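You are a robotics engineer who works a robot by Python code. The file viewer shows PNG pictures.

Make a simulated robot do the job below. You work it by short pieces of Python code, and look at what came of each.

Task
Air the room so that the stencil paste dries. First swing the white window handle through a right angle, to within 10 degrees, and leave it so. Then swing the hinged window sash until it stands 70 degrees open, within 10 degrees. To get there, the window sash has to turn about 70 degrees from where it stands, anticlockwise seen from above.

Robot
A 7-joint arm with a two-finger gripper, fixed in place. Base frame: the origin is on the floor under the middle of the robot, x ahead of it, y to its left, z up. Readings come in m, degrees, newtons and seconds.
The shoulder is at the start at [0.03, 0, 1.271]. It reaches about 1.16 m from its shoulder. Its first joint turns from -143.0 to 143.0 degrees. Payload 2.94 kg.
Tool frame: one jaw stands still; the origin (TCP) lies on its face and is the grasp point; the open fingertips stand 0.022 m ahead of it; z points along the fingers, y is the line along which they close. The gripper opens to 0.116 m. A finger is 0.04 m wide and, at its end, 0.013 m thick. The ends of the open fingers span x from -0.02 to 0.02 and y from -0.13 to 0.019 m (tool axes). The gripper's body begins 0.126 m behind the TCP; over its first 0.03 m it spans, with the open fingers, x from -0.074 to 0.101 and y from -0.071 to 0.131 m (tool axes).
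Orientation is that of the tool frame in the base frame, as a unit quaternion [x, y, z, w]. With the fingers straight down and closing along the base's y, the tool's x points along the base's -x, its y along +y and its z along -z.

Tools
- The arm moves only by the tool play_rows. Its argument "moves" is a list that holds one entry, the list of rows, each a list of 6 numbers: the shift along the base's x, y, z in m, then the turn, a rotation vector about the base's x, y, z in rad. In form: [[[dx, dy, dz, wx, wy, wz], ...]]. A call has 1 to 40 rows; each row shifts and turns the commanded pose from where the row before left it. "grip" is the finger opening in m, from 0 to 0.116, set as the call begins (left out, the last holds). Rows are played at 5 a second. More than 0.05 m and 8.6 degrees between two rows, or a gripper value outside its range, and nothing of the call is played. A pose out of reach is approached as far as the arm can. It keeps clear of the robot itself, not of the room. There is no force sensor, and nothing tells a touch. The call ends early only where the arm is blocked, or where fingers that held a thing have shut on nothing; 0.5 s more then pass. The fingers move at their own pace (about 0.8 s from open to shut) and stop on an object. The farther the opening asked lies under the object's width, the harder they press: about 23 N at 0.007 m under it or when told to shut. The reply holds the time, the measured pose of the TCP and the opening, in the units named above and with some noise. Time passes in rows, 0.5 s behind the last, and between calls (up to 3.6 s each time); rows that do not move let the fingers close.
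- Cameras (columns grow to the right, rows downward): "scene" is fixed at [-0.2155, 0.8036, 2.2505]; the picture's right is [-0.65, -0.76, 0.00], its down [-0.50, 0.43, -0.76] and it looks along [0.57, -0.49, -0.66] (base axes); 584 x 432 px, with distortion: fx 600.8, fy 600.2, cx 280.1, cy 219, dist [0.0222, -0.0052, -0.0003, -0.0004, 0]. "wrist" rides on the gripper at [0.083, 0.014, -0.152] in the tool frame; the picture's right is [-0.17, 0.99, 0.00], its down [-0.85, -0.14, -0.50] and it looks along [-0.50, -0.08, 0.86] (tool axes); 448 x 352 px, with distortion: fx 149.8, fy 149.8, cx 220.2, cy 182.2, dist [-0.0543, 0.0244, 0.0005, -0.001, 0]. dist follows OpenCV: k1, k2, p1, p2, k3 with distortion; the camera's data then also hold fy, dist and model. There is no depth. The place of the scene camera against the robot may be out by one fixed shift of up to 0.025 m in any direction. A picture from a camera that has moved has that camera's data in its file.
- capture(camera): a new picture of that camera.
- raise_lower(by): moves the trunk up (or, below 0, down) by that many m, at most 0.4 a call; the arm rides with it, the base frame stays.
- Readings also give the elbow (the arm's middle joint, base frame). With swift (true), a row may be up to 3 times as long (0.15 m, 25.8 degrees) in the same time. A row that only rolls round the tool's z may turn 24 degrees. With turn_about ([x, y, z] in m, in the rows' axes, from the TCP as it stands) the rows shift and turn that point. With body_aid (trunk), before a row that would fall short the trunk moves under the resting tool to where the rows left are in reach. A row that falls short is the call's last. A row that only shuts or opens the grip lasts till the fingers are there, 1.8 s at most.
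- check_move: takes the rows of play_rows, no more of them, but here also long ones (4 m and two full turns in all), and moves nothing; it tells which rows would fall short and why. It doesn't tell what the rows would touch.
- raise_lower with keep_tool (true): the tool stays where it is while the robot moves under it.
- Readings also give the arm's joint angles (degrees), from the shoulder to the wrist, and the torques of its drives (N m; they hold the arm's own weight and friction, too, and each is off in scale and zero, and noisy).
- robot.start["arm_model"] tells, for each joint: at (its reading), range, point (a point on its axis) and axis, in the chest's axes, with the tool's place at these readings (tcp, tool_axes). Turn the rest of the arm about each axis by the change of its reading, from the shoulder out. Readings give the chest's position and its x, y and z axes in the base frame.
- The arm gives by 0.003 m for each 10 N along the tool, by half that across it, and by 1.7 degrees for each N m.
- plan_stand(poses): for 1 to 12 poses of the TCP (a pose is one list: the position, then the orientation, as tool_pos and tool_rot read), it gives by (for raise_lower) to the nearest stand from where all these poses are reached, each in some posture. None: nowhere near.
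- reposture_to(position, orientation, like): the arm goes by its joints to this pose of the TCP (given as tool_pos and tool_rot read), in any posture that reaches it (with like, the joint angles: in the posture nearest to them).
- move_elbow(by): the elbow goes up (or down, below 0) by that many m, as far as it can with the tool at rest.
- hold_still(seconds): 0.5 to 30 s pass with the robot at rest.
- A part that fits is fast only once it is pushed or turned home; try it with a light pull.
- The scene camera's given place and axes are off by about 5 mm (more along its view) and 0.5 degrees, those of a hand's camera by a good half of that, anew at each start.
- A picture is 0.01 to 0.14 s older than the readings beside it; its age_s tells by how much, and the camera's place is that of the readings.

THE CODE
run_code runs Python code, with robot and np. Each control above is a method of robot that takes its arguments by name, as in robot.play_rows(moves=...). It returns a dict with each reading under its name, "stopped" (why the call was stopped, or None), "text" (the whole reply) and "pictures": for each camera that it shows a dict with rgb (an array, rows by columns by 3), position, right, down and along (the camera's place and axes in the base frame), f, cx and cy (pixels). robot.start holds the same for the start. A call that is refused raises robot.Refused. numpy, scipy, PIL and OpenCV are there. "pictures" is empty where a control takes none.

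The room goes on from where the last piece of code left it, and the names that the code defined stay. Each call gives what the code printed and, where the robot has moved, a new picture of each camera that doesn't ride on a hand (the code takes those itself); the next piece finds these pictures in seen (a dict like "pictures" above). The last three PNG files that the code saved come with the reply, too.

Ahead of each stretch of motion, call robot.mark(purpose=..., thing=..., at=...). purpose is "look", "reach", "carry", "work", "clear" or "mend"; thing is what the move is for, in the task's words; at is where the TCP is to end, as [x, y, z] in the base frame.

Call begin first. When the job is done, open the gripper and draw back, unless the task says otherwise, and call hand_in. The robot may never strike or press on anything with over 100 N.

Request:
begin()

```text
The code runs in /workdir/runs/start0.
time: 0.0
tool_pos: [0.4198, -0.0087, 1.5757]
tool_rot: [0.0, 1.0, 0.0, -0.002]
width: 0.1163
joint angles: [-2.2, 2.9, 1.7, 13.9, -3.6, 38.5, 0.1]
joint torques: [0.19, -10.21, -1.19, -4.96, 0.0, 0.08, 0.03]
elbow: [0.1906, -0.0093, 1.8545]
trunk travel left (down, up): [-0.449, 0.041]
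chest position: [0.0017, -0.0002, 1.3544]
chest axes: [[1.0, 0.0, -0.0012], [0.0, 1.0, 0.0001], [0.0012, -0.0001, 1.0]]
at 0 s; pictures: scene
```

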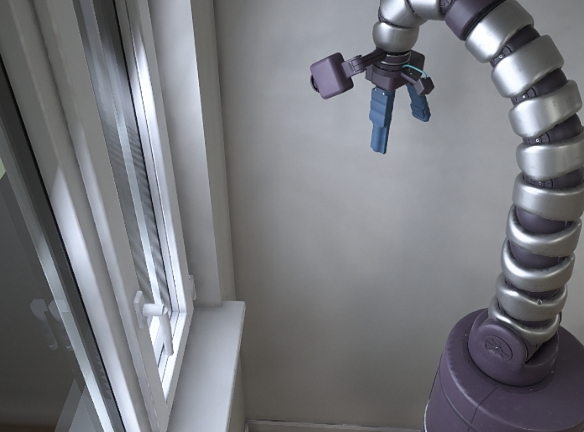

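```python
import json
from PIL import Image
s=robot.start
for k,v in s.items():
    if k not in('pictures',): print(k, v)
for c,p in s['pictures'].items():
    print(c,{k:v for k,v in p.items() if k!='rgb'})
w=robot.capture(camera='wrist')
p=w['pictures']['wrist']
print({k:v for k,v in p.items() if k!='rgb'})
W0=p
S0=s['pictures']['scene']
Image.fromarray(p['rgb']).resize((1344,1056),Image.LANCZOS).save('w0.png')
Image.fromarray(S0['rgb']).resize((1460,1080),Image.LANCZOS).save('s0.png')
Image.fromarray(S0['rgb']).crop((100,250,260,420)).resize((960,1020),Image.BICUBIC).save('s0c.png')
```

```text
stopped None
text time: 0.0
tool_pos: [0.4198, -0.0087, 1.5757]
tool_rot: [0.0, 1.0, 0.0, -0.002]
width: 0.1163
joint angles: [-2.2, 2.9, 1.7, 13.9, -3.6, 38.5, 0.1]
joint torques: [0.19, -10.21, -1.19, -4.96, 0.0, 0.08, 0.03]
elbow: [0.1906, -0.0093, 1.8545]
trunk travel left (down, up): [-0.449, 0.041]
chest position: [0.0017, -0.0002, 1.3544]
chest axes: [[1.0, 0.0, -0.0012], [0.0, 1.0, 0.0001], [0.0012, -0.0001, 1.0]]
time 0.0
tool_pos [0.4198, -0.0087, 1.5757]
tool_rot [0.0, 1.0, 0.0, -0.002]
width 0.1163
joint angles [-2.2, 2.9, 1.7, 13.9, -3.6, 38.5, 0.1]
joint torques [0.19, -10.21, -1.19, -4.96, 0.0, 0.08, 0.03]
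elbow [0.1906, -0.0093, 1.8545]
trunk travel left (down, up) [-0.449, 0.041]
chest position [0.0017, -0.0002, 1.3544]
chest axes [[1.0, 0.0, -0.0012], [0.0, 1.0, 0.0001], [0.0012, -0.0001, 1.0]]
arm_model {'at': [-2.17, 2.9, 1.66, 13.95, -3.63, 38.48, 0.09], 'range': [[-141.0, 141.0], [-24.0, 37.0], [-36.0, 36.0], [-17.0, 37.0], [-164.0, 164.0], [-39.0, 39.0], [-172.0, 172.0]], 'point': [[0.0285, 0.0001, -0.084], [0.0386, 0.0005, 0.137], [0.0592, -0.0007, 0.2717], [0.1892, -0.01, 0.4998], [0.2507, -0.0099, 0.5292], [0.4146, -0.0096, 0.4868], [0.4147, -0.0096, 0.4268]], 'axis': [[0.0012, -0.0001, -1.0], [-0.1133, 2.9979, -0.0003], [1.9759, 0.0747, -0.3007], [-0.1161, 3.9918, 0.2286], [0.9026, 0.0016, 0.4306], [-0.0052, 3.0, -0.0002], [0.001, -0.0001, -1.0]], 'slides': [False, False, False, False, False, False, False], 'tcp': [0.4149, -0.0096, 0.2238], 'tool_axes': [[-1.0, -0.0002, -0.001], [-0.0002, 1.0, -0.0001], [0.001, -0.0001, -1.0]]}
scene {'position': array([-0.2155,  0.8036,  2.2505]), 'right': array([-0.6527, -0.7576,  0.    ]), 'down': array([-0.4963,  0.4277, -0.7555]), 'along': array([ 0.5723, -0.4931, -0.6552]), 'f': 600.8, 'cx': 280.1, 'cy': 219.0, 'fy': 600.2, 'dist': array([ 0.0222, -0.0052, -0.0003, -0.0004,  0.    ]), 'model': 'radial', 'age_s': 0.073}
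wrist {'position': array([0.3364, 0.0042, 1.7288]), 'right': array([ 1.674e-01,  9.859e-01, -5.000e-04]), 'down': array([ 0.8533, -0.1447,  0.5008]), 'along': array([ 0.4937, -0.0843, -0.8656]), 'f': 149.8, 'cx': 220.2, 'cy': 182.2, 'fy': 149.8, 'dist': array([-0.0543,  0.0244,  0.0005, -0.001 ,  0.    ]), 'model': 'radial', 'age_s': 0.091}
{'position': array([0.3364, 0.0042, 1.7288]), 'right': array([ 1.674e-01,  9.859e-01, -5.000e-04]), 'down': array([ 0.8533, -0.1447,  0.5008]), 'along': array([ 0.4937, -0.0843, -0.8656]), 'f': 149.8, 'cx': 220.2, 'cy': 182.2, 'fy': 149.8, 'dist': array([-0.0543,  0.0244,  0.0005, -0.001 ,  0.    ]), 'model': 'radial', 'age_s': 0.091}
at 0 s; pictures: w0.png, s0.png, s0c.png
```

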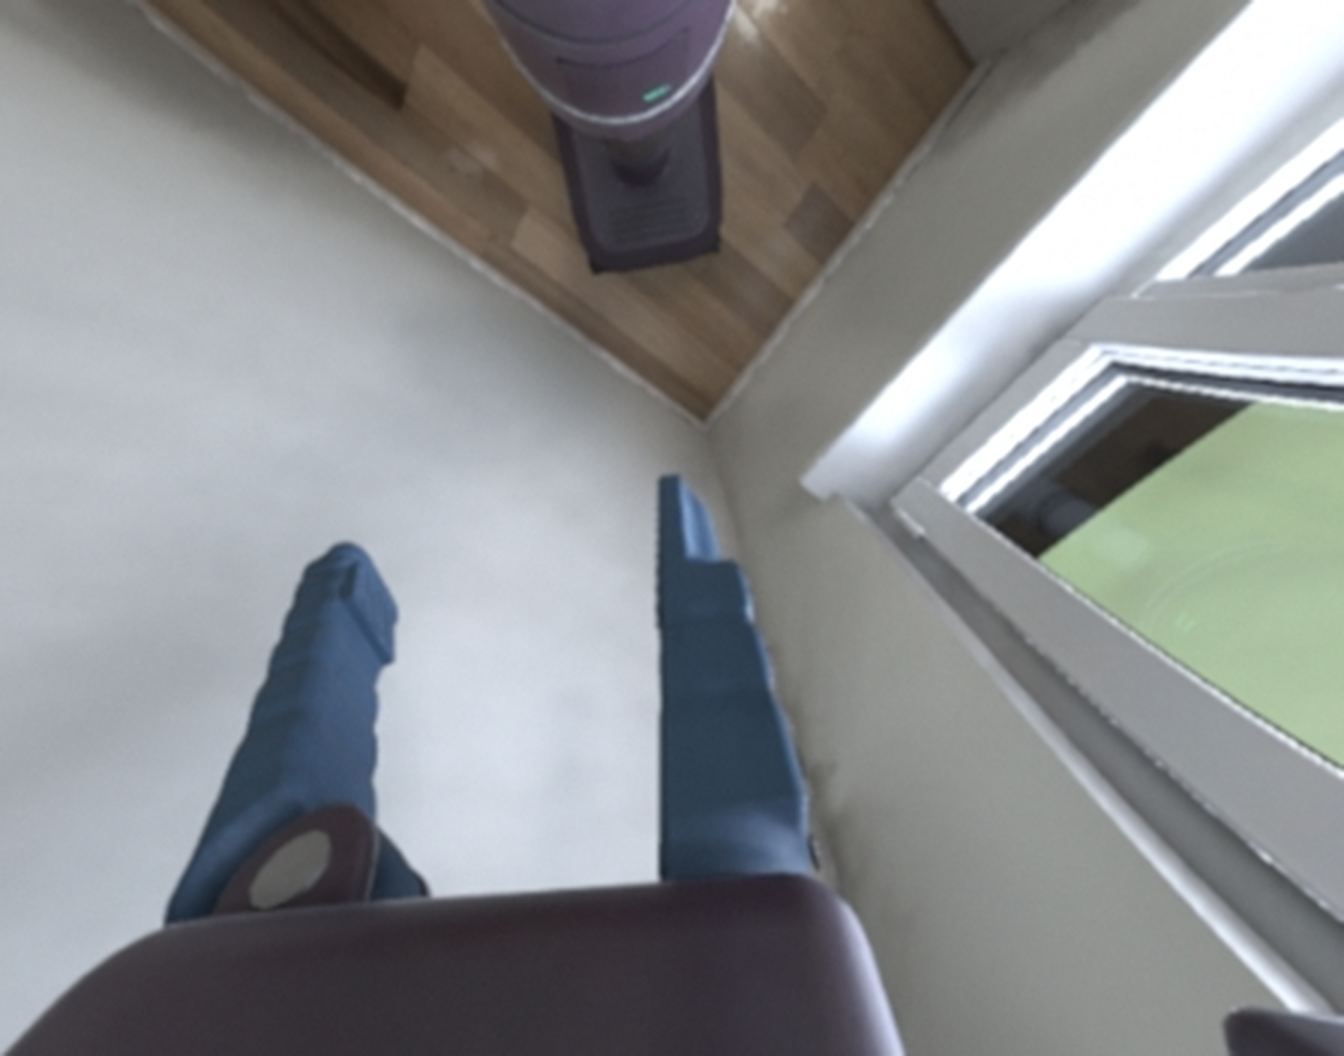

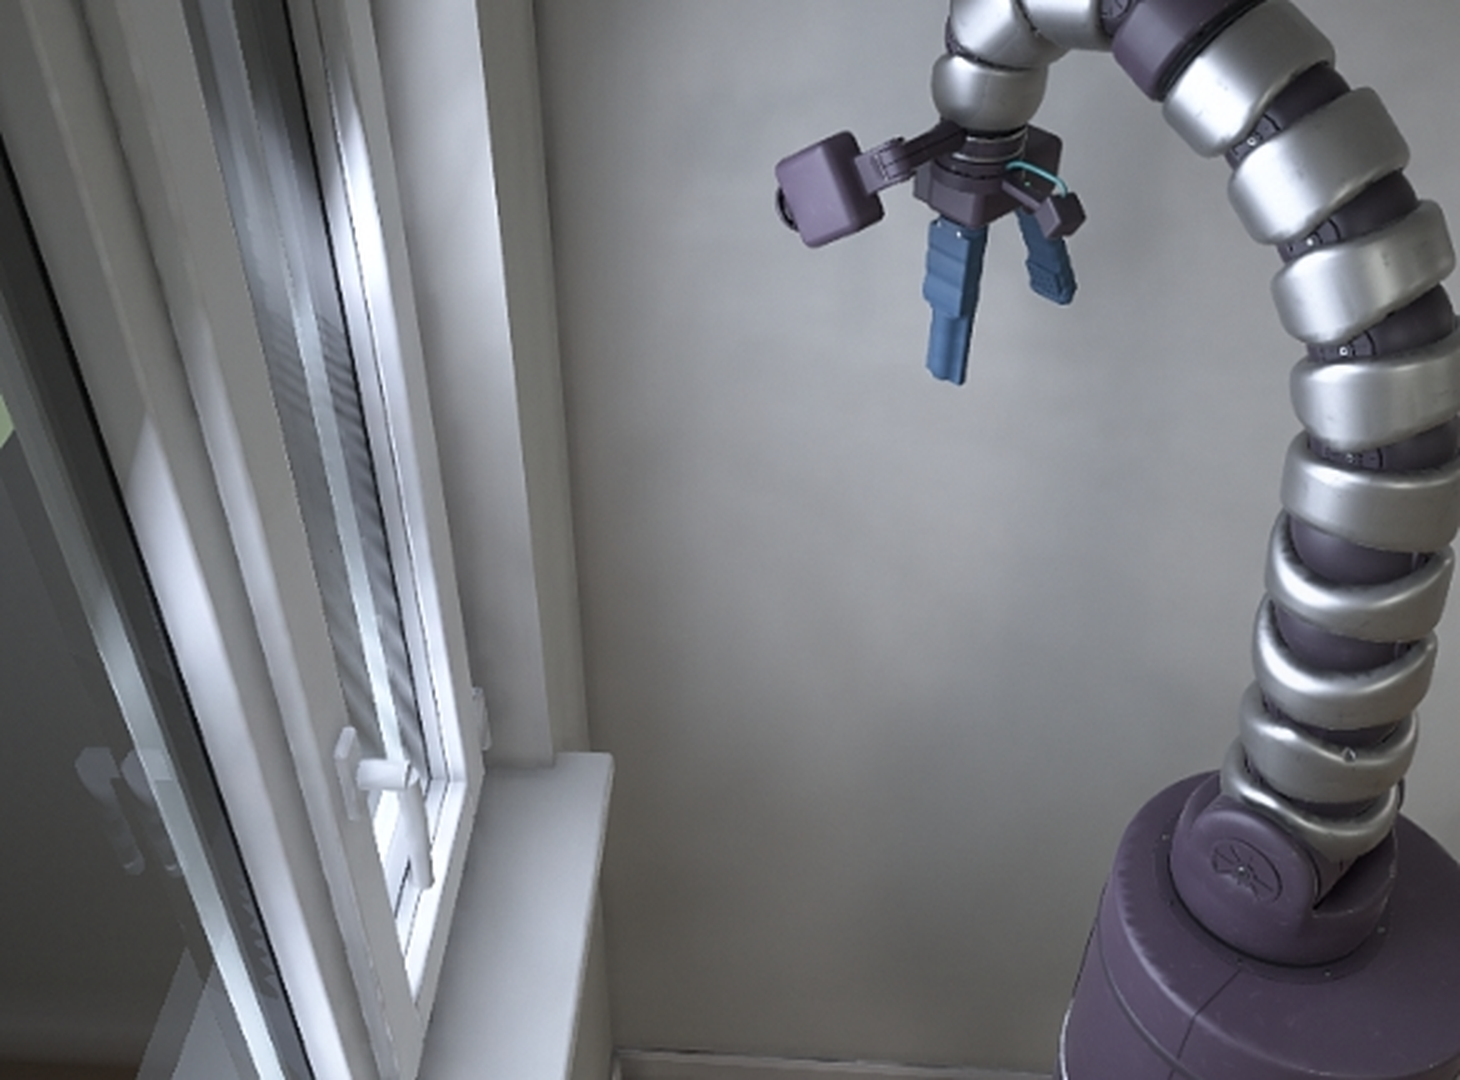

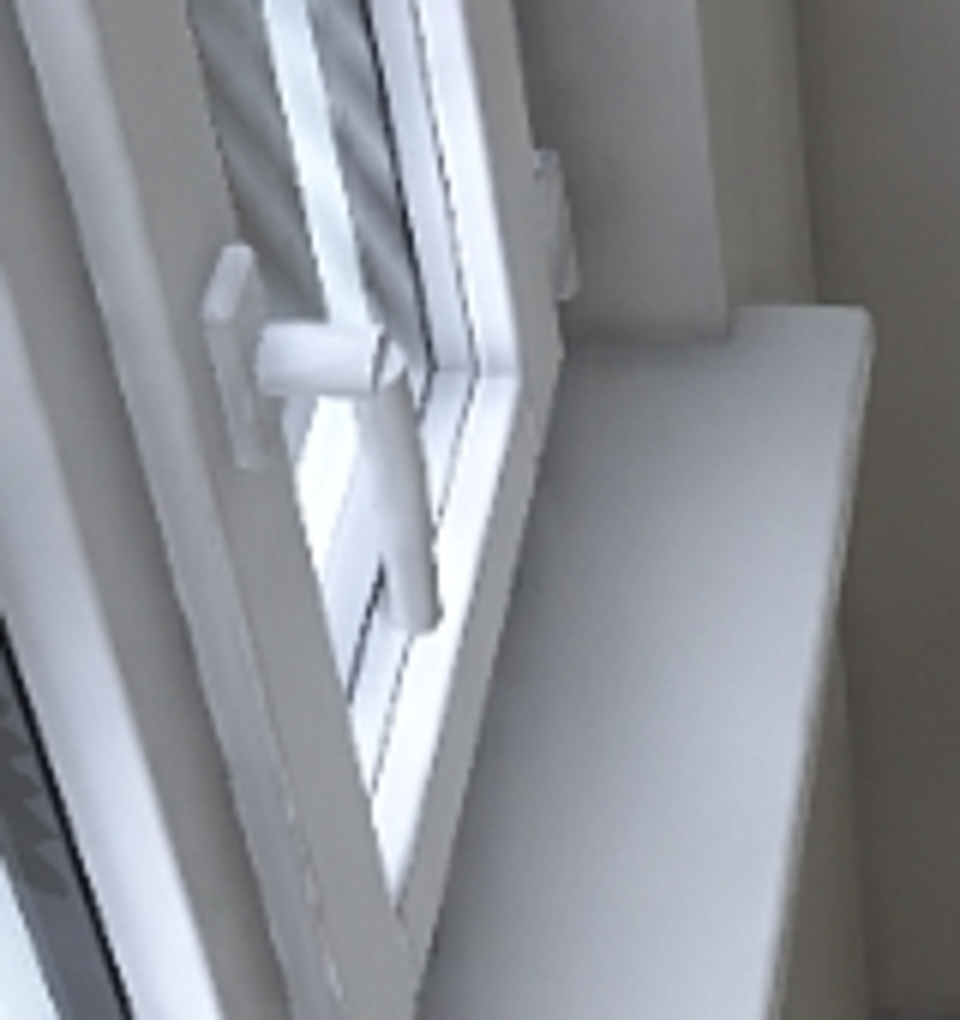

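```python
import cv2
from PIL import ImageDraw
from scipy.spatial.transform import Rotation as R
np.set_printoptions(precision=4,suppress=True)
def Kd(p): return np.array([[p['f'],0,p['cx']],[0,p['fy'],p['cy']],[0,0,1.]]),np.array(p['dist'],float)
def Rc(p):
    M=np.array([p['right'],p['down'],p['along']]).T
    u,_,vt=np.linalg.svd(M); return u@vt
def ray(p,uv):
    K,d=Kd(p)
    x=cv2.undistortPointsIter(np.array([[uv]],float),K,d,None,None,(3,100,1e-9))[0,0]
    v=Rc(p)@np.array([x[0],x[1],1]); return np.array(p['position']),v/np.linalg.norm(v)
def proj(p,X):
    K,d=Kd(p); X=np.atleast_2d(X)
    Y=(X-p['position'])@Rc(p)
    return cv2.projectPoints(Y,np.zeros(3),np.zeros(3),K,d)[0][:,0]
def tri(obs):
    A=np.zeros((3,3));b=np.zeros(3);rs=[]
    for p,uv in obs:
        o,v=ray(p,uv);M=np.eye(3)-np.outer(v,v);A+=M;b+=M@o;rs.append((o,M))
    X=np.linalg.solve(A,b)
    return X,[round(float(np.linalg.norm(M@(X-o))),4) for o,M in rs]
def onplane(p,uv,n,d):
    o,v=ray(p,uv);n=np.array(n,float);return o+v*(d-n@o)/(n@v)
def crop(p,box,name,sc=8,step=10,pts=None,gain=None):
    rgb=p['rgb']
    im=Image.fromarray(rgb).crop(box)
    if gain:
        a=np.asarray(im).astype(float);lo,hi=np.percentile(a,[1,99.5]);im=Image.fromarray(np.clip((a-lo)/(hi-lo)*255,0,255).astype(np.uint8))
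    im=im.resize((im.width*sc,im.height*sc),Image.BICUBIC)
    dr=ImageDraw.Draw(im)
    for u in range(-(-box[0]//step)*step,box[2],step):
        x=(u-box[0]+.5)*sc; dr.line([(x,0),(x,8)],fill=(255,255,0)); dr.text((x+2,8),str(u),fill=(255,0,0))
        for v in range(-(-box[1]//step)*step,box[3],step):
            y=(v-box[1]+.5)*sc; dr.ellipse([x-1,y-1,x+1,y+1],fill=(255,0,0))
    for v in range(-(-box[1]//step)*step,box[3],step):
        y=(v-box[1]+.5)*sc; dr.line([(0,y),(8,y)],fill=(255,255,0)); dr.text((10,y-5),str(v),fill=(255,0,0))
    if pts is not None:
        for u,v in pts:
            x=(u-box[0]+.5)*sc;y=(v-box[1]+.5)*sc; dr.ellipse([x-3,y-3,x+3,y+3],outline=(0,255,0))
    im.save(name)
def avg(cam,n=8):
    ps=[robot.capture(camera=cam)['pictures'][cam] for _ in range(n)]
    p=dict(ps[-1]); p['rgb']=np.mean([q['rgb'].astype(float) for q in ps],0).round().astype(np.uint8)
    for k in('position','right','down','along'): p[k]=np.mean([q[k] for q in ps],0)
    return p
W0=avg('wrist');S0=avg('scene')
crop(W0,(250,70,448,230),'a.png',7)
crop(S0,(120,255,260,432),'b.png',7)
crop(S0,(295,0,475,170),'c.png',7)
```

```text
at 0 s; pictures: a.png, b.png, c.png
```

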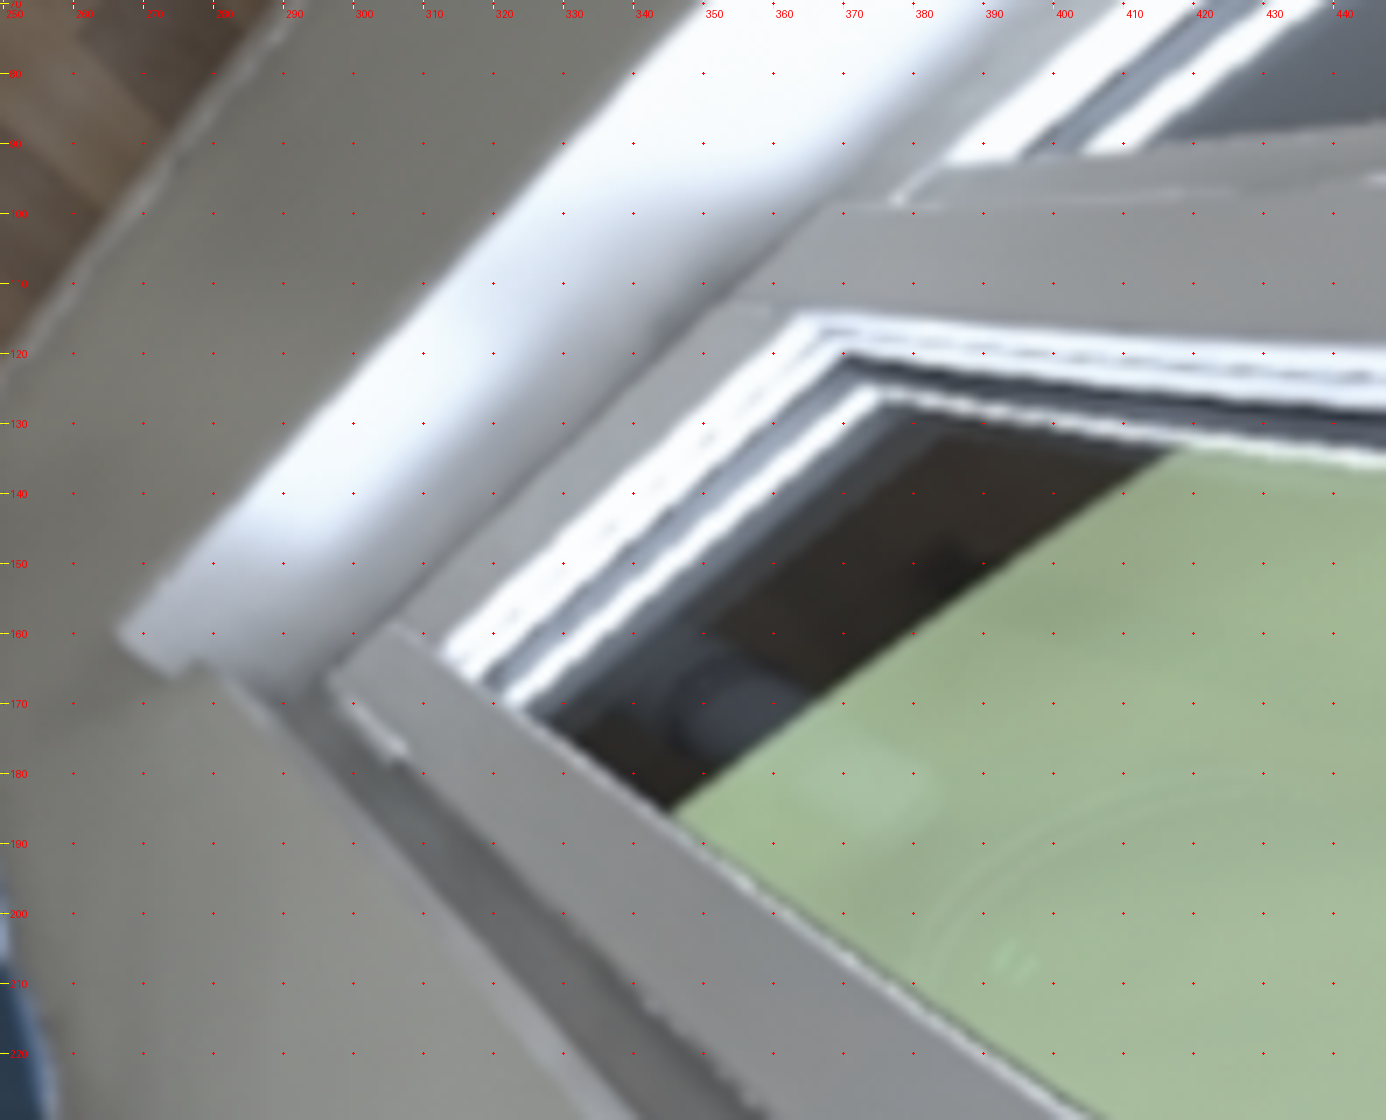

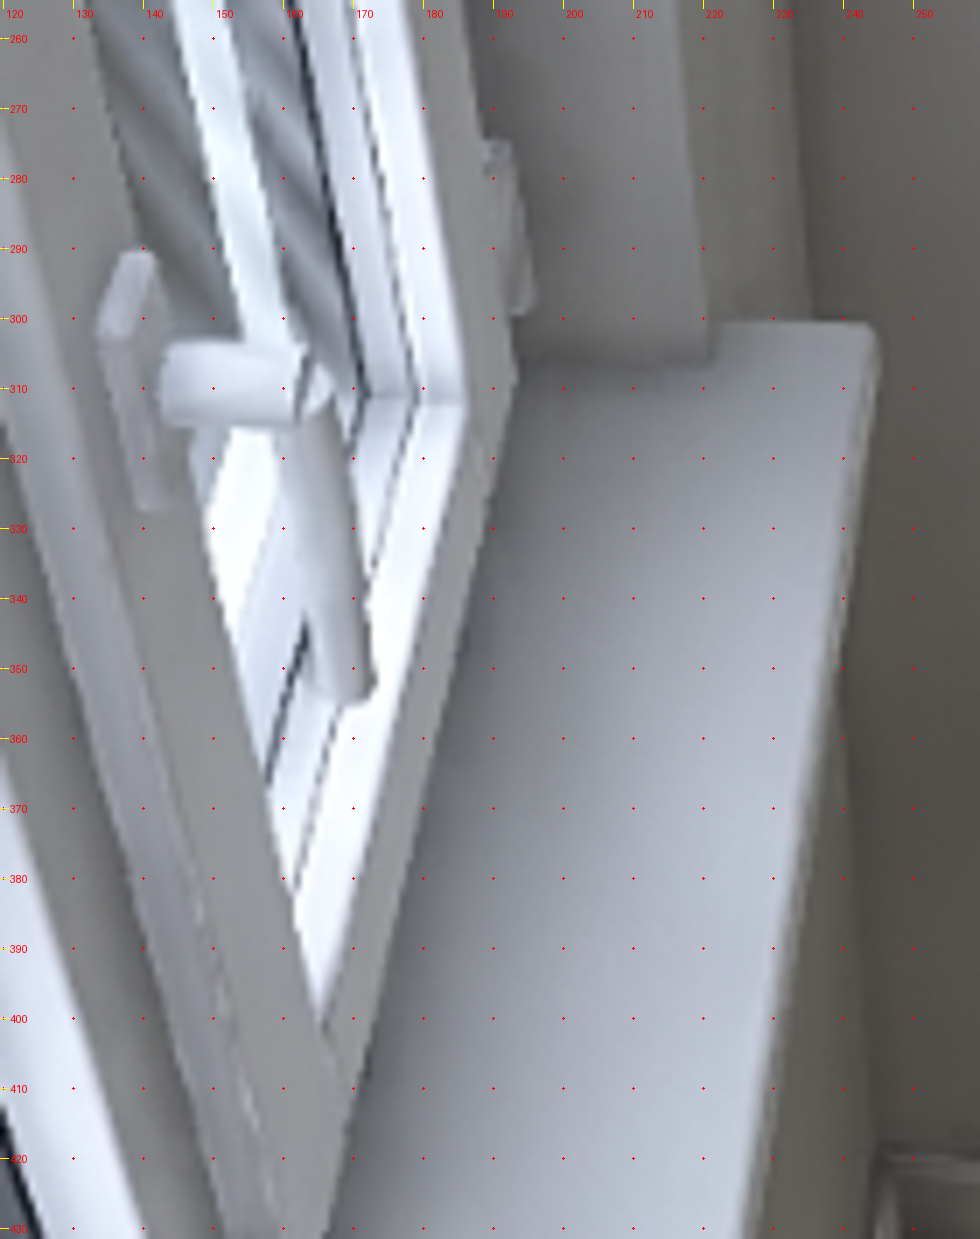

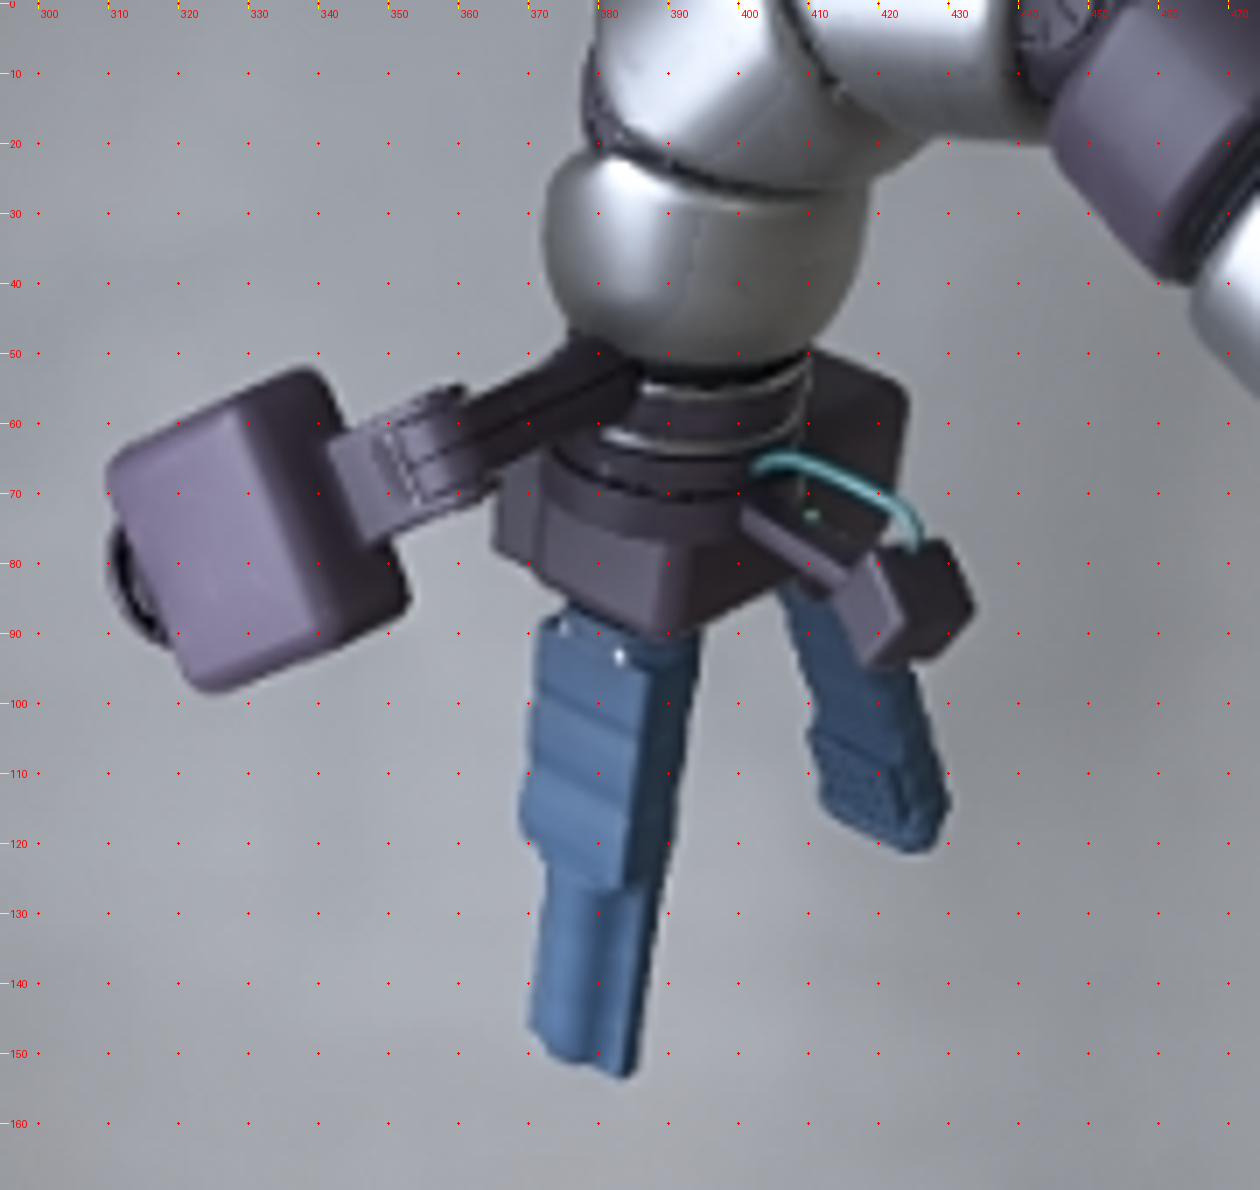

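```python
pairs={'sill front far corner':((244,301),(266,160)),
'sill reveal corner':((221,306.5),(278,163.7)),
'sash inner far bottom (front)':((186.3,312.3),(312,162.7)),
'sash inner near bottom':((165,400),(363.5,114.2)),
'hinge top':((190.5,276),(306,176.7)),
'hinge bot':((194,298.5),(298,169)),
'sash outer far bottom':((193,309),(296,166.5)),
'glass far bot':((171.7,311),(318.3,166.8)),
'room corner skirting':((245,419),(235.3,143))}
P={}
for k,(a,b) in pairs.items():
    X,e=tri([(S0,a),(W0,b)]);P[k]=X;print(k,X,e)
tcp=np.array(s['tool_pos']);Rt=R.from_quat(s['tool_rot'])
print(proj(S0,tcp+Rt.apply([[0.02,0,0.022],[-0.02,0,0.022],[0.02,0.006,0.022],[-0.02,0.006,0.022],[0.083,0.014,-0.152]])))
print(proj(W0,tcp+Rt.apply([[0.02,0,0.022],[-0.02,0,0.022],[0,0,0],[0.02,-0.116,0.0]])))
for uv in[(235.3,143),(250,124),(290,73),(329,22),(150,80),(53,9)]:
    print(onplane(W0,uv,(0,0,1),0.06))
z=P['sill front far corner'][2]
print('sill edge')
for uv in[(266,160),(300,122),(348,71),(417,1)]: print(onplane(W0,uv,(0,0,1),z))
for uv in[(244,303),(235,365),(225.5,430)]: print(onplane(S0,uv,(0,0,1),z))
```

```text
sill front far corner [0.6468 0.1823 1.0406] [0.0045, 0.0045]
sill reveal corner [0.6736 0.2405 1.0413] [0.002, 0.002]
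sash inner far bottom (front) [0.6473 0.3572 1.1328] [0.0009, 0.0009]
sash inner near bottom [0.4775 0.5249 1.1321] [0.0011, 0.0011]
hinge top [0.684  0.309  1.1906] [0.0063, 0.0063]
hinge bot [0.683  0.3096 1.113 ] [0.0043, 0.0043]
sash outer far bottom [0.6862 0.3158 1.0768] [0.0028, 0.0028]
glass far bot [0.6684 0.384  1.1393] [0.0009, 0.0009]
room corner skirting [0.7962 0.0939 0.1667] [0.0123, 0.0123]
[[386.4263 156.1906]
 [371.6935 147.749 ]
 [384.4181 157.3168]
 [369.6883 148.8338]
 [419.5917  92.6043]]
[[218.5441 156.3676]
 [223.6317 183.8875]
 [221.3332 179.0812]
 [122.0805 178.9615]]
[0.8154 0.094  0.06  ]
[0.6384 0.2727 0.06  ]
[0.2462 0.674  0.06  ]
[-0.0367  0.9583  0.06  ]
[ 0.0826 -0.6222  0.06  ]
[-0.4318 -1.1576  0.06  ]
sill edge
[0.6422 0.1805 1.0406]
[0.4868 0.3332 1.0406]
[0.3292 0.4976 1.0406]
[0.2015 0.6344 1.0406]
[0.6465 0.187  1.0406]
[0.5067 0.324  1.0406]
[0.386  0.4426 1.0406]
at 0 s; pictures: none, as the robot has not moved
```

```python
th=np.radians(135.0)
u=np.array([np.cos(th),np.sin(th),0]);n=np.array([-u[1],u[0],0]);Z=np.array([0,0,1.])
H=np.array([0.683,0.309,0])
def loc(X): X=np.array(X);return np.array([(X-H)@u,(X-H)@n,X[2]])
def glob(a,b,c): return H+a*u+b*n+c*Z
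for k,v in P.items(): print(k,loc(v))
for uu in(0.315,0.325,0.335):
    print('u',uu)
    for k,uv in dict(rose_top=(137.7,296.5),neck0=(144,309.3),neck1=(163,309.6),tip=(168.6,352)).items():
        print('  ',k,loc(onplane(S0,uv,u,H@u+uu)))
for k,uv in dict(rose_tl=(133.3,302),rose_tr=(138.3,290.5),rose_bl=(139.3,327.3),edge=(146,378),edge2=(123,280),inner=(157.5,368),inner2=(135,270)).items():
    print(k,loc(onplane(S0,uv,n,H@n-0.008)))
def pose(hand,sash,r=0.07,uh=0.327,nh=0.045,zh=1.55,yaw=0,pitch=0,half=0.01,back=0):
    zt=-n;yt=u;xt=np.cross(yt,zt)
    R0=R.from_matrix(np.array([xt,yt,zt]).T)*R.from_rotvec([0,np.radians(pitch),0])
    C=glob(uh,nh,zh)
    p=C-r*Z+half*u-R0.apply([0,0,back])
    Rh=R.from_rotvec(n*np.radians(hand))
    p=C+Rh.apply(p-C);R1=Rh*R0
    Rs=R.from_rotvec(Z*np.radians(sash))
    return H+Rs.apply(p-H),Rs*R1
def PL(pr): return [float(x) for x in list(pr[0])+list(pr[1].as_quat())]
for pitch in(0,15,30,-15,-30):
    ps=[pose(0,0,pitch=pitch,back=0.08)]+[pose(h,0,pitch=pitch) for h in(0,45,90)]+[pose(90,a,pitch=pitch) for a in(20,40,55,70)]+[pose(90,70,pitch=pitch,back=0.07)]
    print(pitch,ps[1][1].apply([0,0,1]),ps[-1][1].apply([0,0,1]),robot.plan_stand(poses=[PL(p) for p in ps])['text'])
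```

```text
sill front far corner [-0.064   0.1151  1.0406]
sill reveal corner [-0.0418  0.0551  1.0413]
sash inner far bottom (front) [ 0.0593 -0.0088  1.1328]
sash inner near bottom [ 0.298  -0.0073  1.1321]
hinge top [-0.0007 -0.0007  1.1906]
hinge bot [ 0.0004 -0.0005  1.113 ]
sash outer far bottom [ 0.0026 -0.0071  1.0768]
glass far bot [ 0.0633 -0.0427  1.1393]
room corner skirting [-0.2322  0.072   0.1667]
u 0.315
   rose_top [ 0.315  -0.0082  1.4766]
   neck0 [ 0.315  -0.0022  1.4438]
   neck1 [0.315  0.0316 1.4459]
   tip [0.315  0.0267 1.3246]
u 0.325
   rose_top [ 0.325  -0.0038  1.4881]
   neck0 [0.325  0.0021 1.4558]
   neck1 [0.325  0.0354 1.4579]
   tip [0.325  0.0305 1.3385]
u 0.335
   rose_top [0.335  0.0006 1.4997]
   neck0 [0.335  0.0064 1.4679]
   neck1 [0.335  0.0392 1.4699]
   tip [0.335  0.0344 1.3523]
rose_tl [ 0.3376 -0.008   1.4882]
rose_tr [ 0.3075 -0.008   1.4835]
rose_bl [ 0.3378 -0.008   1.4223]
edge [ 0.3603 -0.008   1.304 ]
edge2 [ 0.3554 -0.008   1.5604]
inner [ 0.2999 -0.008   1.2492]
inner2 [ 0.3021 -0.008   1.5281]
0 [0.7071 0.7071 0.    ] [-0.4226  0.9063 -0.    ] by: None
15 [ 0.683   0.683  -0.2588] [-0.1736  0.9848  0.    ] by: -0.2
30 [ 0.6124  0.6124 -0.5   ] [0.0872 0.9962 0.    ] by: -0.2
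-15 [0.683  0.683  0.2588] [-0.6428  0.766   0.    ] by: None
-30 [0.6124 0.6124 0.5   ] [-0.8192  0.5736  0.    ] by: None
at 0 s; pictures: scene
```

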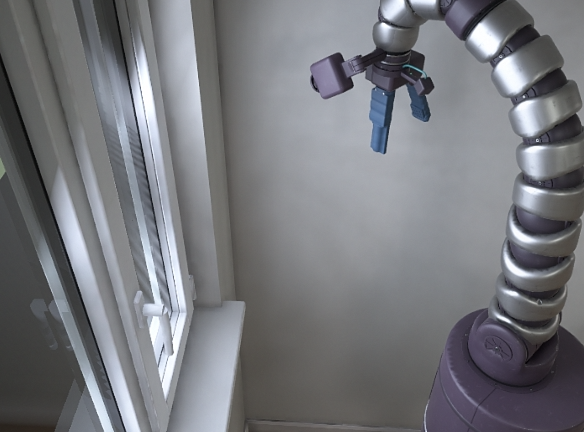

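```python
from scipy.optimize import least_squares
L=0.0682
lo=np.array([-141,-24,-36,-17,-164,-39,-172.]);hi=np.array([141,37,36,37,164,39,172.])
def rx(a):c,s_=np.cos(a),np.sin(a);return np.array([[1,0,0],[0,c,-s_],[0,s_,c]])
def ry(a):c,s_=np.cos(a),np.sin(a);return np.array([[c,0,s_],[0,1,0],[-s_,0,c]])
def rz(a):c,s_=np.cos(a),np.sin(a);return np.array([[c,-s_,0],[s_,c,0],[0,0,1]])
def fk(q,cz=1.3544):
    q=np.radians(q);p=np.array([0.030,0,cz+0.001]);M=rz(-q[0]);pts=[p]
    for f,a,k in((ry,q[1],3),(rx,q[2],2),(ry,q[3],4)):
        for i in range(k):
            M=M@f(a);p=p+M[:,2]*L;pts.append(p)
    M=M@rz(q[4]);p=p+M[:,2]*0.061;pts.append(p)
    for l in(L,L,0.06):
        M=M@ry(q[5]);p=p+M[:,2]*l;pts.append(p)
    M=M@rz(q[6]);p=p+M[:,2]*0.203;pts.append(p)
    return p,M,np.array(pts)
q0=np.array(s['arm_model']['at']);print(fk(q0)[:2],fk(q0)[2][8])
wq=np.array([1,3,2,4,1,3,1.])
def ik(pr,qs,cz,mid=0.0):
    def f(q):
        p,M,_=fk(q,cz)
        return np.r_[(p-pr[0])*100,(R.from_matrix(M)*pr[1].inv()).as_rotvec()*30,(q-qs)*wq*0.002,mid*((q-(lo+hi)/2)/(hi-lo)*2)**3]
    r=least_squares(f,np.clip(qs,lo+1e-3,hi-1e-3),bounds=(lo,hi))
    return r.x,np.linalg.norm(r.fun[:6])
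for by in(-0.15,-0.25,-0.35,-0.4):
  for pitch in(15,25,35):
    kw=dict(pitch=pitch,zh=1.46,nh=0.033,r=0.075)
    ps=[pose(0,0,back=0.1,**kw)]+[pose(h,0,**kw) for h in(0,30,60,90)]+[pose(90,a,**kw) for a in range(10,71,10)]+[pose(90,70,back=0.07,**kw)]
    q=np.array([-50,0,0,14,0,20,0.]);Q=[];E=[]
    for p in ps:
        q,e=ik(p,q,1.3544+by,0.03);Q.append(q);E.append(e)
    Q=np.array(Q)
    print(by,pitch,'err',round(max(E),3),'margin',np.minimum(Q-lo,hi-Q).min(0).round(1))
    for i in(0,1,4,11,12):print('      ',Q[i].round(0))
```

```text
(array([ 0.4169, -0.0097,  1.5779]), array([[-1.    , -0.0003,  0.    ],
       [-0.0003,  1.    ,  0.0001],
       [-0.    ,  0.0001, -1.    ]])) [ 0.1913 -0.0101  1.8542]
-0.15 15 err 1.902 margin [73.6 20.2  0.   0.  28.   0.  89.2]
       [-67.  -4. -13.  36.  21.  -7.  10.]
       [-57.   2. -11.  32.  17.  -8.  10.]
       [-50.   1. -36.  32.  27.  -7. -41.]
       [  13.   10.    9.   22. -120.  -37.  -29.]
       [   3.   11.   22.   17. -136.  -39.  -19.]
-0.15 25 err 4.256 margin [79.6 19.8  0.   0.   0.   2.8 71.5]
       [-60.  -4. -11.  32.  11.   1.  12.]
       [-54.   2. -10.  29.  11.  -1.  12.]
       [-50.   2. -36.  29. -84.   5.  71.]
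       [  16.    7.   10.   25. -118.  -33.  -33.]
       [  23.    9.   11.   23. -123.  -36.  -31.]
-0.15 35 err 4.891 margin [77.6 18.   0.   0.   0.   6.1 91.4]
       [-55.  -2.  -8.  27.   6.   9.  12.]
       [-52.   2.  -8.  25.   6.   6.  12.]
       [-47.   3. -36.  25. -40.  10.  27.]
       [  21.    5.    9.   29. -113.  -30.  -38.]
       [  29.    6.   10.   27. -120.  -33.  -36.]
-0.25 15 err 1.342 margin [ 81.5  17.2   4.    2.3  28.3   0.  148.3]
       [-59.  -5. -13.  31.  13.  -0.  13.]
       [-53.  -0. -11.  28.  11.  -2.  12.]
       [-38.  -2. -32.  28. -10.  -3. -17.]
       [  14.    9.    7.   19. -109.  -39.  -13.]
       [  -8.    8.   26.   14. -136.  -39.   -2.]
-0.25 25 err 0.002 margin [ 86.6  16.    1.9   1.   54.8   0.  148.2]
       [-54.  -4.  -9.  26.   6.   8.  13.]
       [-51.   1.  -8.  24.   6.   5.  12.]
       [-38.  -1. -34.  25. -23.   3.  -0.]
       [ 28.   5.  -3.  23. -94. -39. -20.]
       [  26.    7.    6.   21. -109.  -39.  -16.]
-0.25 35 err 0.001 margin [ 88.9  14.8   0.    0.   65.6   0.  148.9]
       [-52.  -1.  -6.  21.   2.  16.  12.]
       [-50.   2.  -6.  20.   2.  12.  12.]
       [-41.   2. -30.  22. -35.  11.   6.]
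       [ 35.   2.  -8.  26. -84. -39. -23.]
       [ 39.   4.  -1.  25. -98. -39. -23.]
-0.35 15 err 2.945 margin [ 88.   18.2  12.8   8.1  38.7   0.  143.2]
       [-53.  -5. -10.  25.   6.   7.  13.]
       [-49.  -0.  -9.  23.   6.   5.  13.]
       [-37.  -1. -19.  23. -29.   2. -23.]
       [   1.    9.   13.   13. -110.  -39.    8.]
       [  -9.    8.   23.   11. -125.  -39.   12.]
-0.35 25 err 0.001 margin [ 89.9  16.5  14.2   7.   50.9   0.7 148.3]
       [-51.  -2.  -7.  20.   2.  15.  12.]
       [-49.   2.  -6.  18.   2.  12.  12.]
       [-38.  -0. -22.  21. -33.   8. -14.]
       [   7.    5.   12.   17. -113.  -35.    3.]
       [  12.    7.   14.   15. -113.  -38.    6.]
-0.35 35 err 0.001 margin [ 89.8  15.5  13.8   6.4  46.7   4.9 151.6]
       [-51.   1.  -4.  12.  -1.  24.  11.]
       [-50.   4.  -4.  13.  -1.  20.  11.]
       [-39.   2. -22.  17. -37.  15. -11.]
       [  10.    2.   12.   21. -113.  -31.   -1.]
       [  17.    3.   14.   19. -117.  -34.    1.]
-0.4 15 err 0.002 margin [ 12.5   5.2   1.   11.5 110.4   1.7  34.2]
       [-51.  -4.  -8.  22.   4.  10.  13.]
       [-47.   0.  -8.  20.   3.   8.  13.]
       [-40.  -0. -13.  21. -32.   5. -32.]
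       [-119.  -18.   21.    4.  -49.   33. -138.]
       [-129.  -19.   13.    2.  -54.   37. -138.]
-0.4 25 err 0.001 margin [ 39.7   5.8   0.8  10.6 109.3   7.2  37. ]
       [-50.  -1.  -5.  16.   0.  19.  12.]
       [-49.   3.  -5.  15.  -0.  16.  12.]
       [-39.   1. -17.  18. -34.  11. -24.]
       [ -99.  -17.   28.    8.  -47.   29. -134.]
       [-101.  -18.   24.    7.  -47.   32. -135.]
-0.4 35 err 0.003 margin [ 58.1   6.3   0.2   9.8 106.4   9.6  42.3]
       [-53.   4.  -3.   6.  -4.  29.  11.]
       [-51.   7.  -3.   8.  -4.  25.  11.]
       [-38.   3. -19.  14. -37.  17. -21.]
       [ -83.  -16.   32.   12.  -47.   24. -129.]
       [ -82.  -18.   31.   11.  -47.   27. -130.]
at 0 s; pictures: none, as the robot has not moved
```

```python
kw=dict(pitch=30,zh=1.46,nh=0.033,r=0.075)
robot.mark(purpose='reach',thing='white window handle',at=[float(x) for x in pose(0,0,**kw)[0]])
r_=robot.raise_lower(by=-0.35);print(r_['text'])
def cur(r): return np.array(r['tool_pos']),R.from_quat(r['tool_rot'])
def rows(a,ps):
    out=[]
    for b in ps:
        out.append([float(x) for x in np.r_[b[0]-a[0],(b[1]*a[1].inv()).as_rotvec()]]);a=b
    return out
C0=cur(r_)
W1=avg('wrist',5);S1=avg('scene',5)
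Image.fromarray(W1['rgb']).resize((1344,1056),Image.LANCZOS).save('w1.png')
for pitch in(25,30,35):
    kw=dict(pitch=pitch,zh=1.46,nh=0.033,r=0.075)
    ps=[pose(0,0,back=0.1,half=0.025,**kw)]+[pose(h,0,**kw) for h in range(0,91,15)]+[pose(90,a,**kw) for a in range(7,78,7)]+[pose(90,70,back=0.06,**kw)]
    print(pitch,robot.check_move(moves=[rows(C0,ps)])['text'])
```

```text
time: 4.8
tool_pos: [0.419, -0.0097, 1.2271]
tool_rot: [0.0, 1.0, 0.0, -0.003]
width: 0.1163
joint angles: [-2.2, 2.9, 1.7, 13.9, -3.6, 38.6, 0.1]
joint torques: [-0.01, -10.82, -1.16, -5.47, 0.0, 0.04, 0.07]
elbow: [0.1926, -0.0083, 1.5066]
trunk travel left (down, up): [-0.099, 0.391]
chest position: [0.0012, -0.0001, 1.0041]
chest axes: [[1.0, 0.0, -0.0012], [0.0, 1.0, 0.0], [0.0012, 0.0, 1.0]]
25 every row is in reach
30 every row is in reach
35 every row is in reach
at 5 s; pictures: scene, w1.png
```

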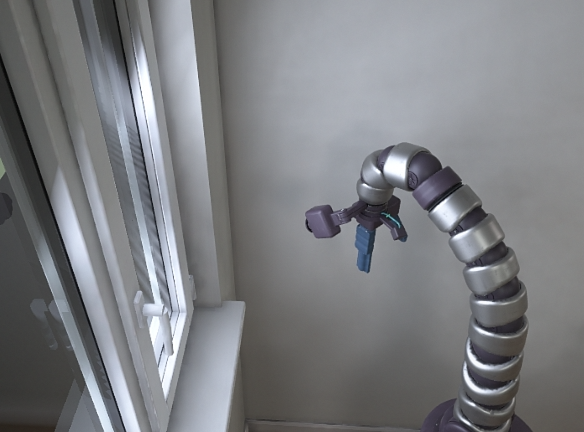

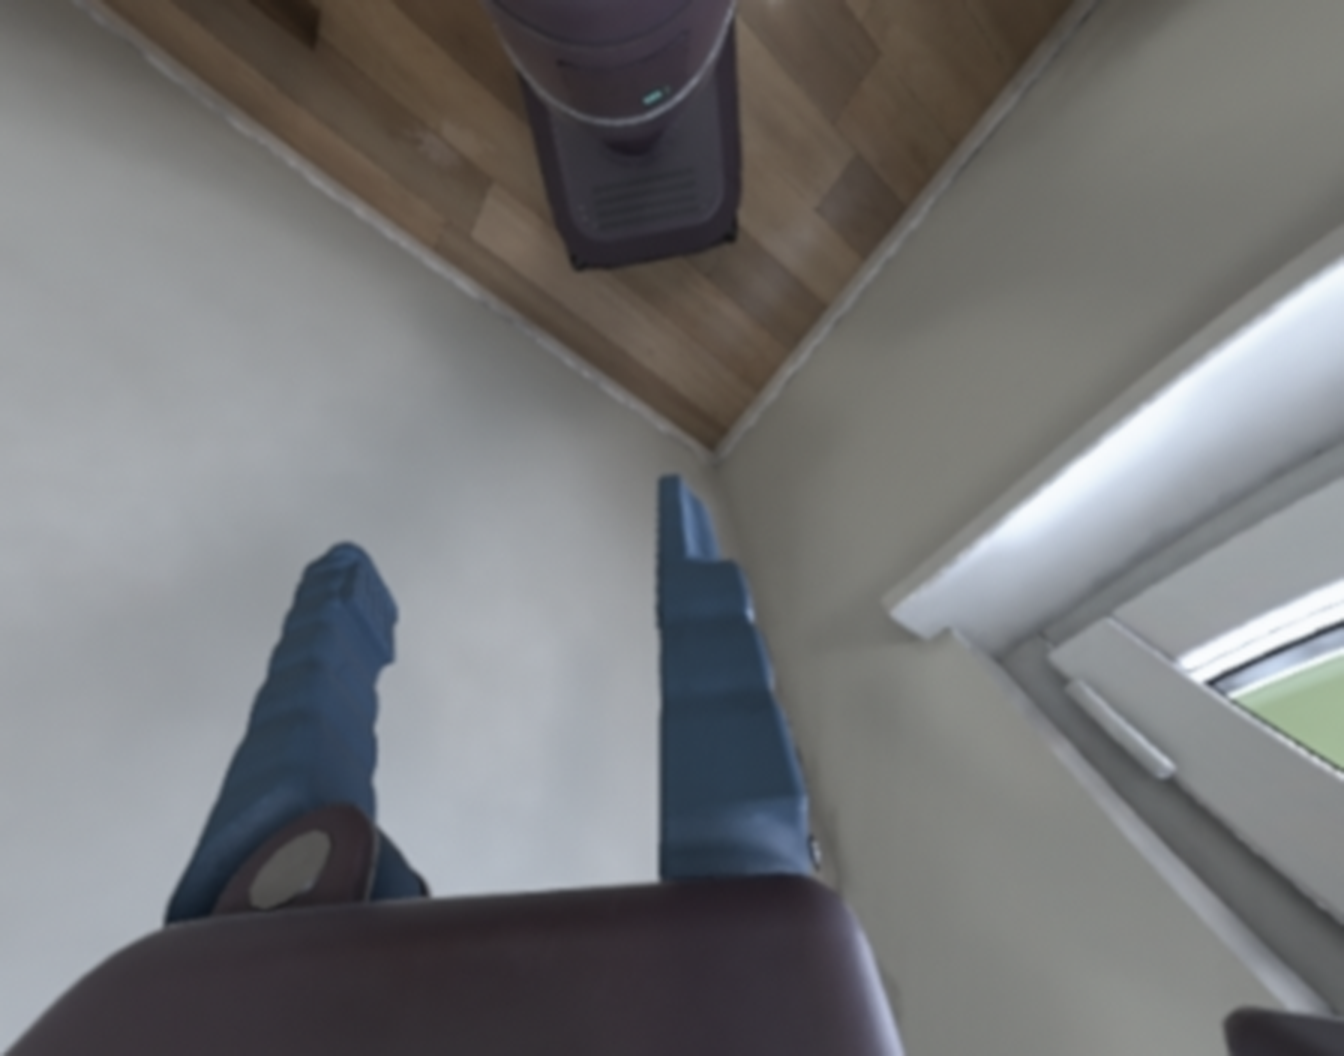

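```python
def ease(N,a=0.25):
    t=(np.arange(N)+.5)/N;v=np.minimum(1,np.minimum(t,1-t)/a);v=np.sin(v*np.pi/2);return np.cumsum(v)/v.sum()
def lerp(a,b,t): return a[0]+(b[0]-a[0])*t,R.from_rotvec((b[1]*a[1].inv()).as_rotvec()*t)*a[1]
def stat(rw):
    a=np.array(rw);return len(rw),np.linalg.norm(a[:,:3],axis=1).max(),np.degrees(np.linalg.norm(a[:,3:],axis=1).max())
kw=dict(pitch=30,zh=1.46,nh=0.033,r=0.075)
T=pose(0,0,back=0.1,half=0.025,**kw)
ps=[lerp(C0,T,t) for t in ease(16)]
rw=rows(C0,ps);print(stat(rw))
ck=robot.check_move(moves=[rw])['text'];print(ck)
if 'every row' in ck:
    robot.mark(purpose='reach',thing='white window handle',at=[float(x) for x in T[0]])
    r_=robot.play_rows(moves=[rw],grip=0.06);print(r_['text']);CMD=T
    W2=avg('wrist',6);S2=avg('scene',6)
    Image.fromarray(W2['rgb']).resize((1344,1056),Image.LANCZOS).save('w2.png')
    crop(W1,(285,170,448,290),'a.png',8)
    print(T[0],T[1].as_quat())
```

```text
(16, np.float64(0.040411930069757684), np.float64(5.6366035130828624))
every row is in reach
time: 9.1
tool_pos: [0.3437, 0.4725, 1.4347]
tool_rot: [-0.331, 0.798, 0.193, 0.466]
width: 0.0605
joint angles: [-36.1, -1.9, -12.1, 15.8, 24.6, 19.7, 3.4]
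joint torques: [0.3, -7.66, 4.65, -4.83, -0.22, -1.23, 0.07]
elbow: [0.0158, 0.1261, 1.5017]
joints allow a turn about the tool's z of: [190.0, -200.0]
trunk travel left (down, up): [-0.099, 0.391]
chest position: [0.0007, 0.0012, 1.0035]
chest axes: [[1.0, 0.0, -0.0004], [0.0, 1.0, -0.0009], [0.0004, 0.0009, 1.0]]
[0.3495 0.4733 1.435 ] [-0.3314  0.8001  0.1913  0.4619]
at 9 s; pictures: scene, w2.png, a.png
```

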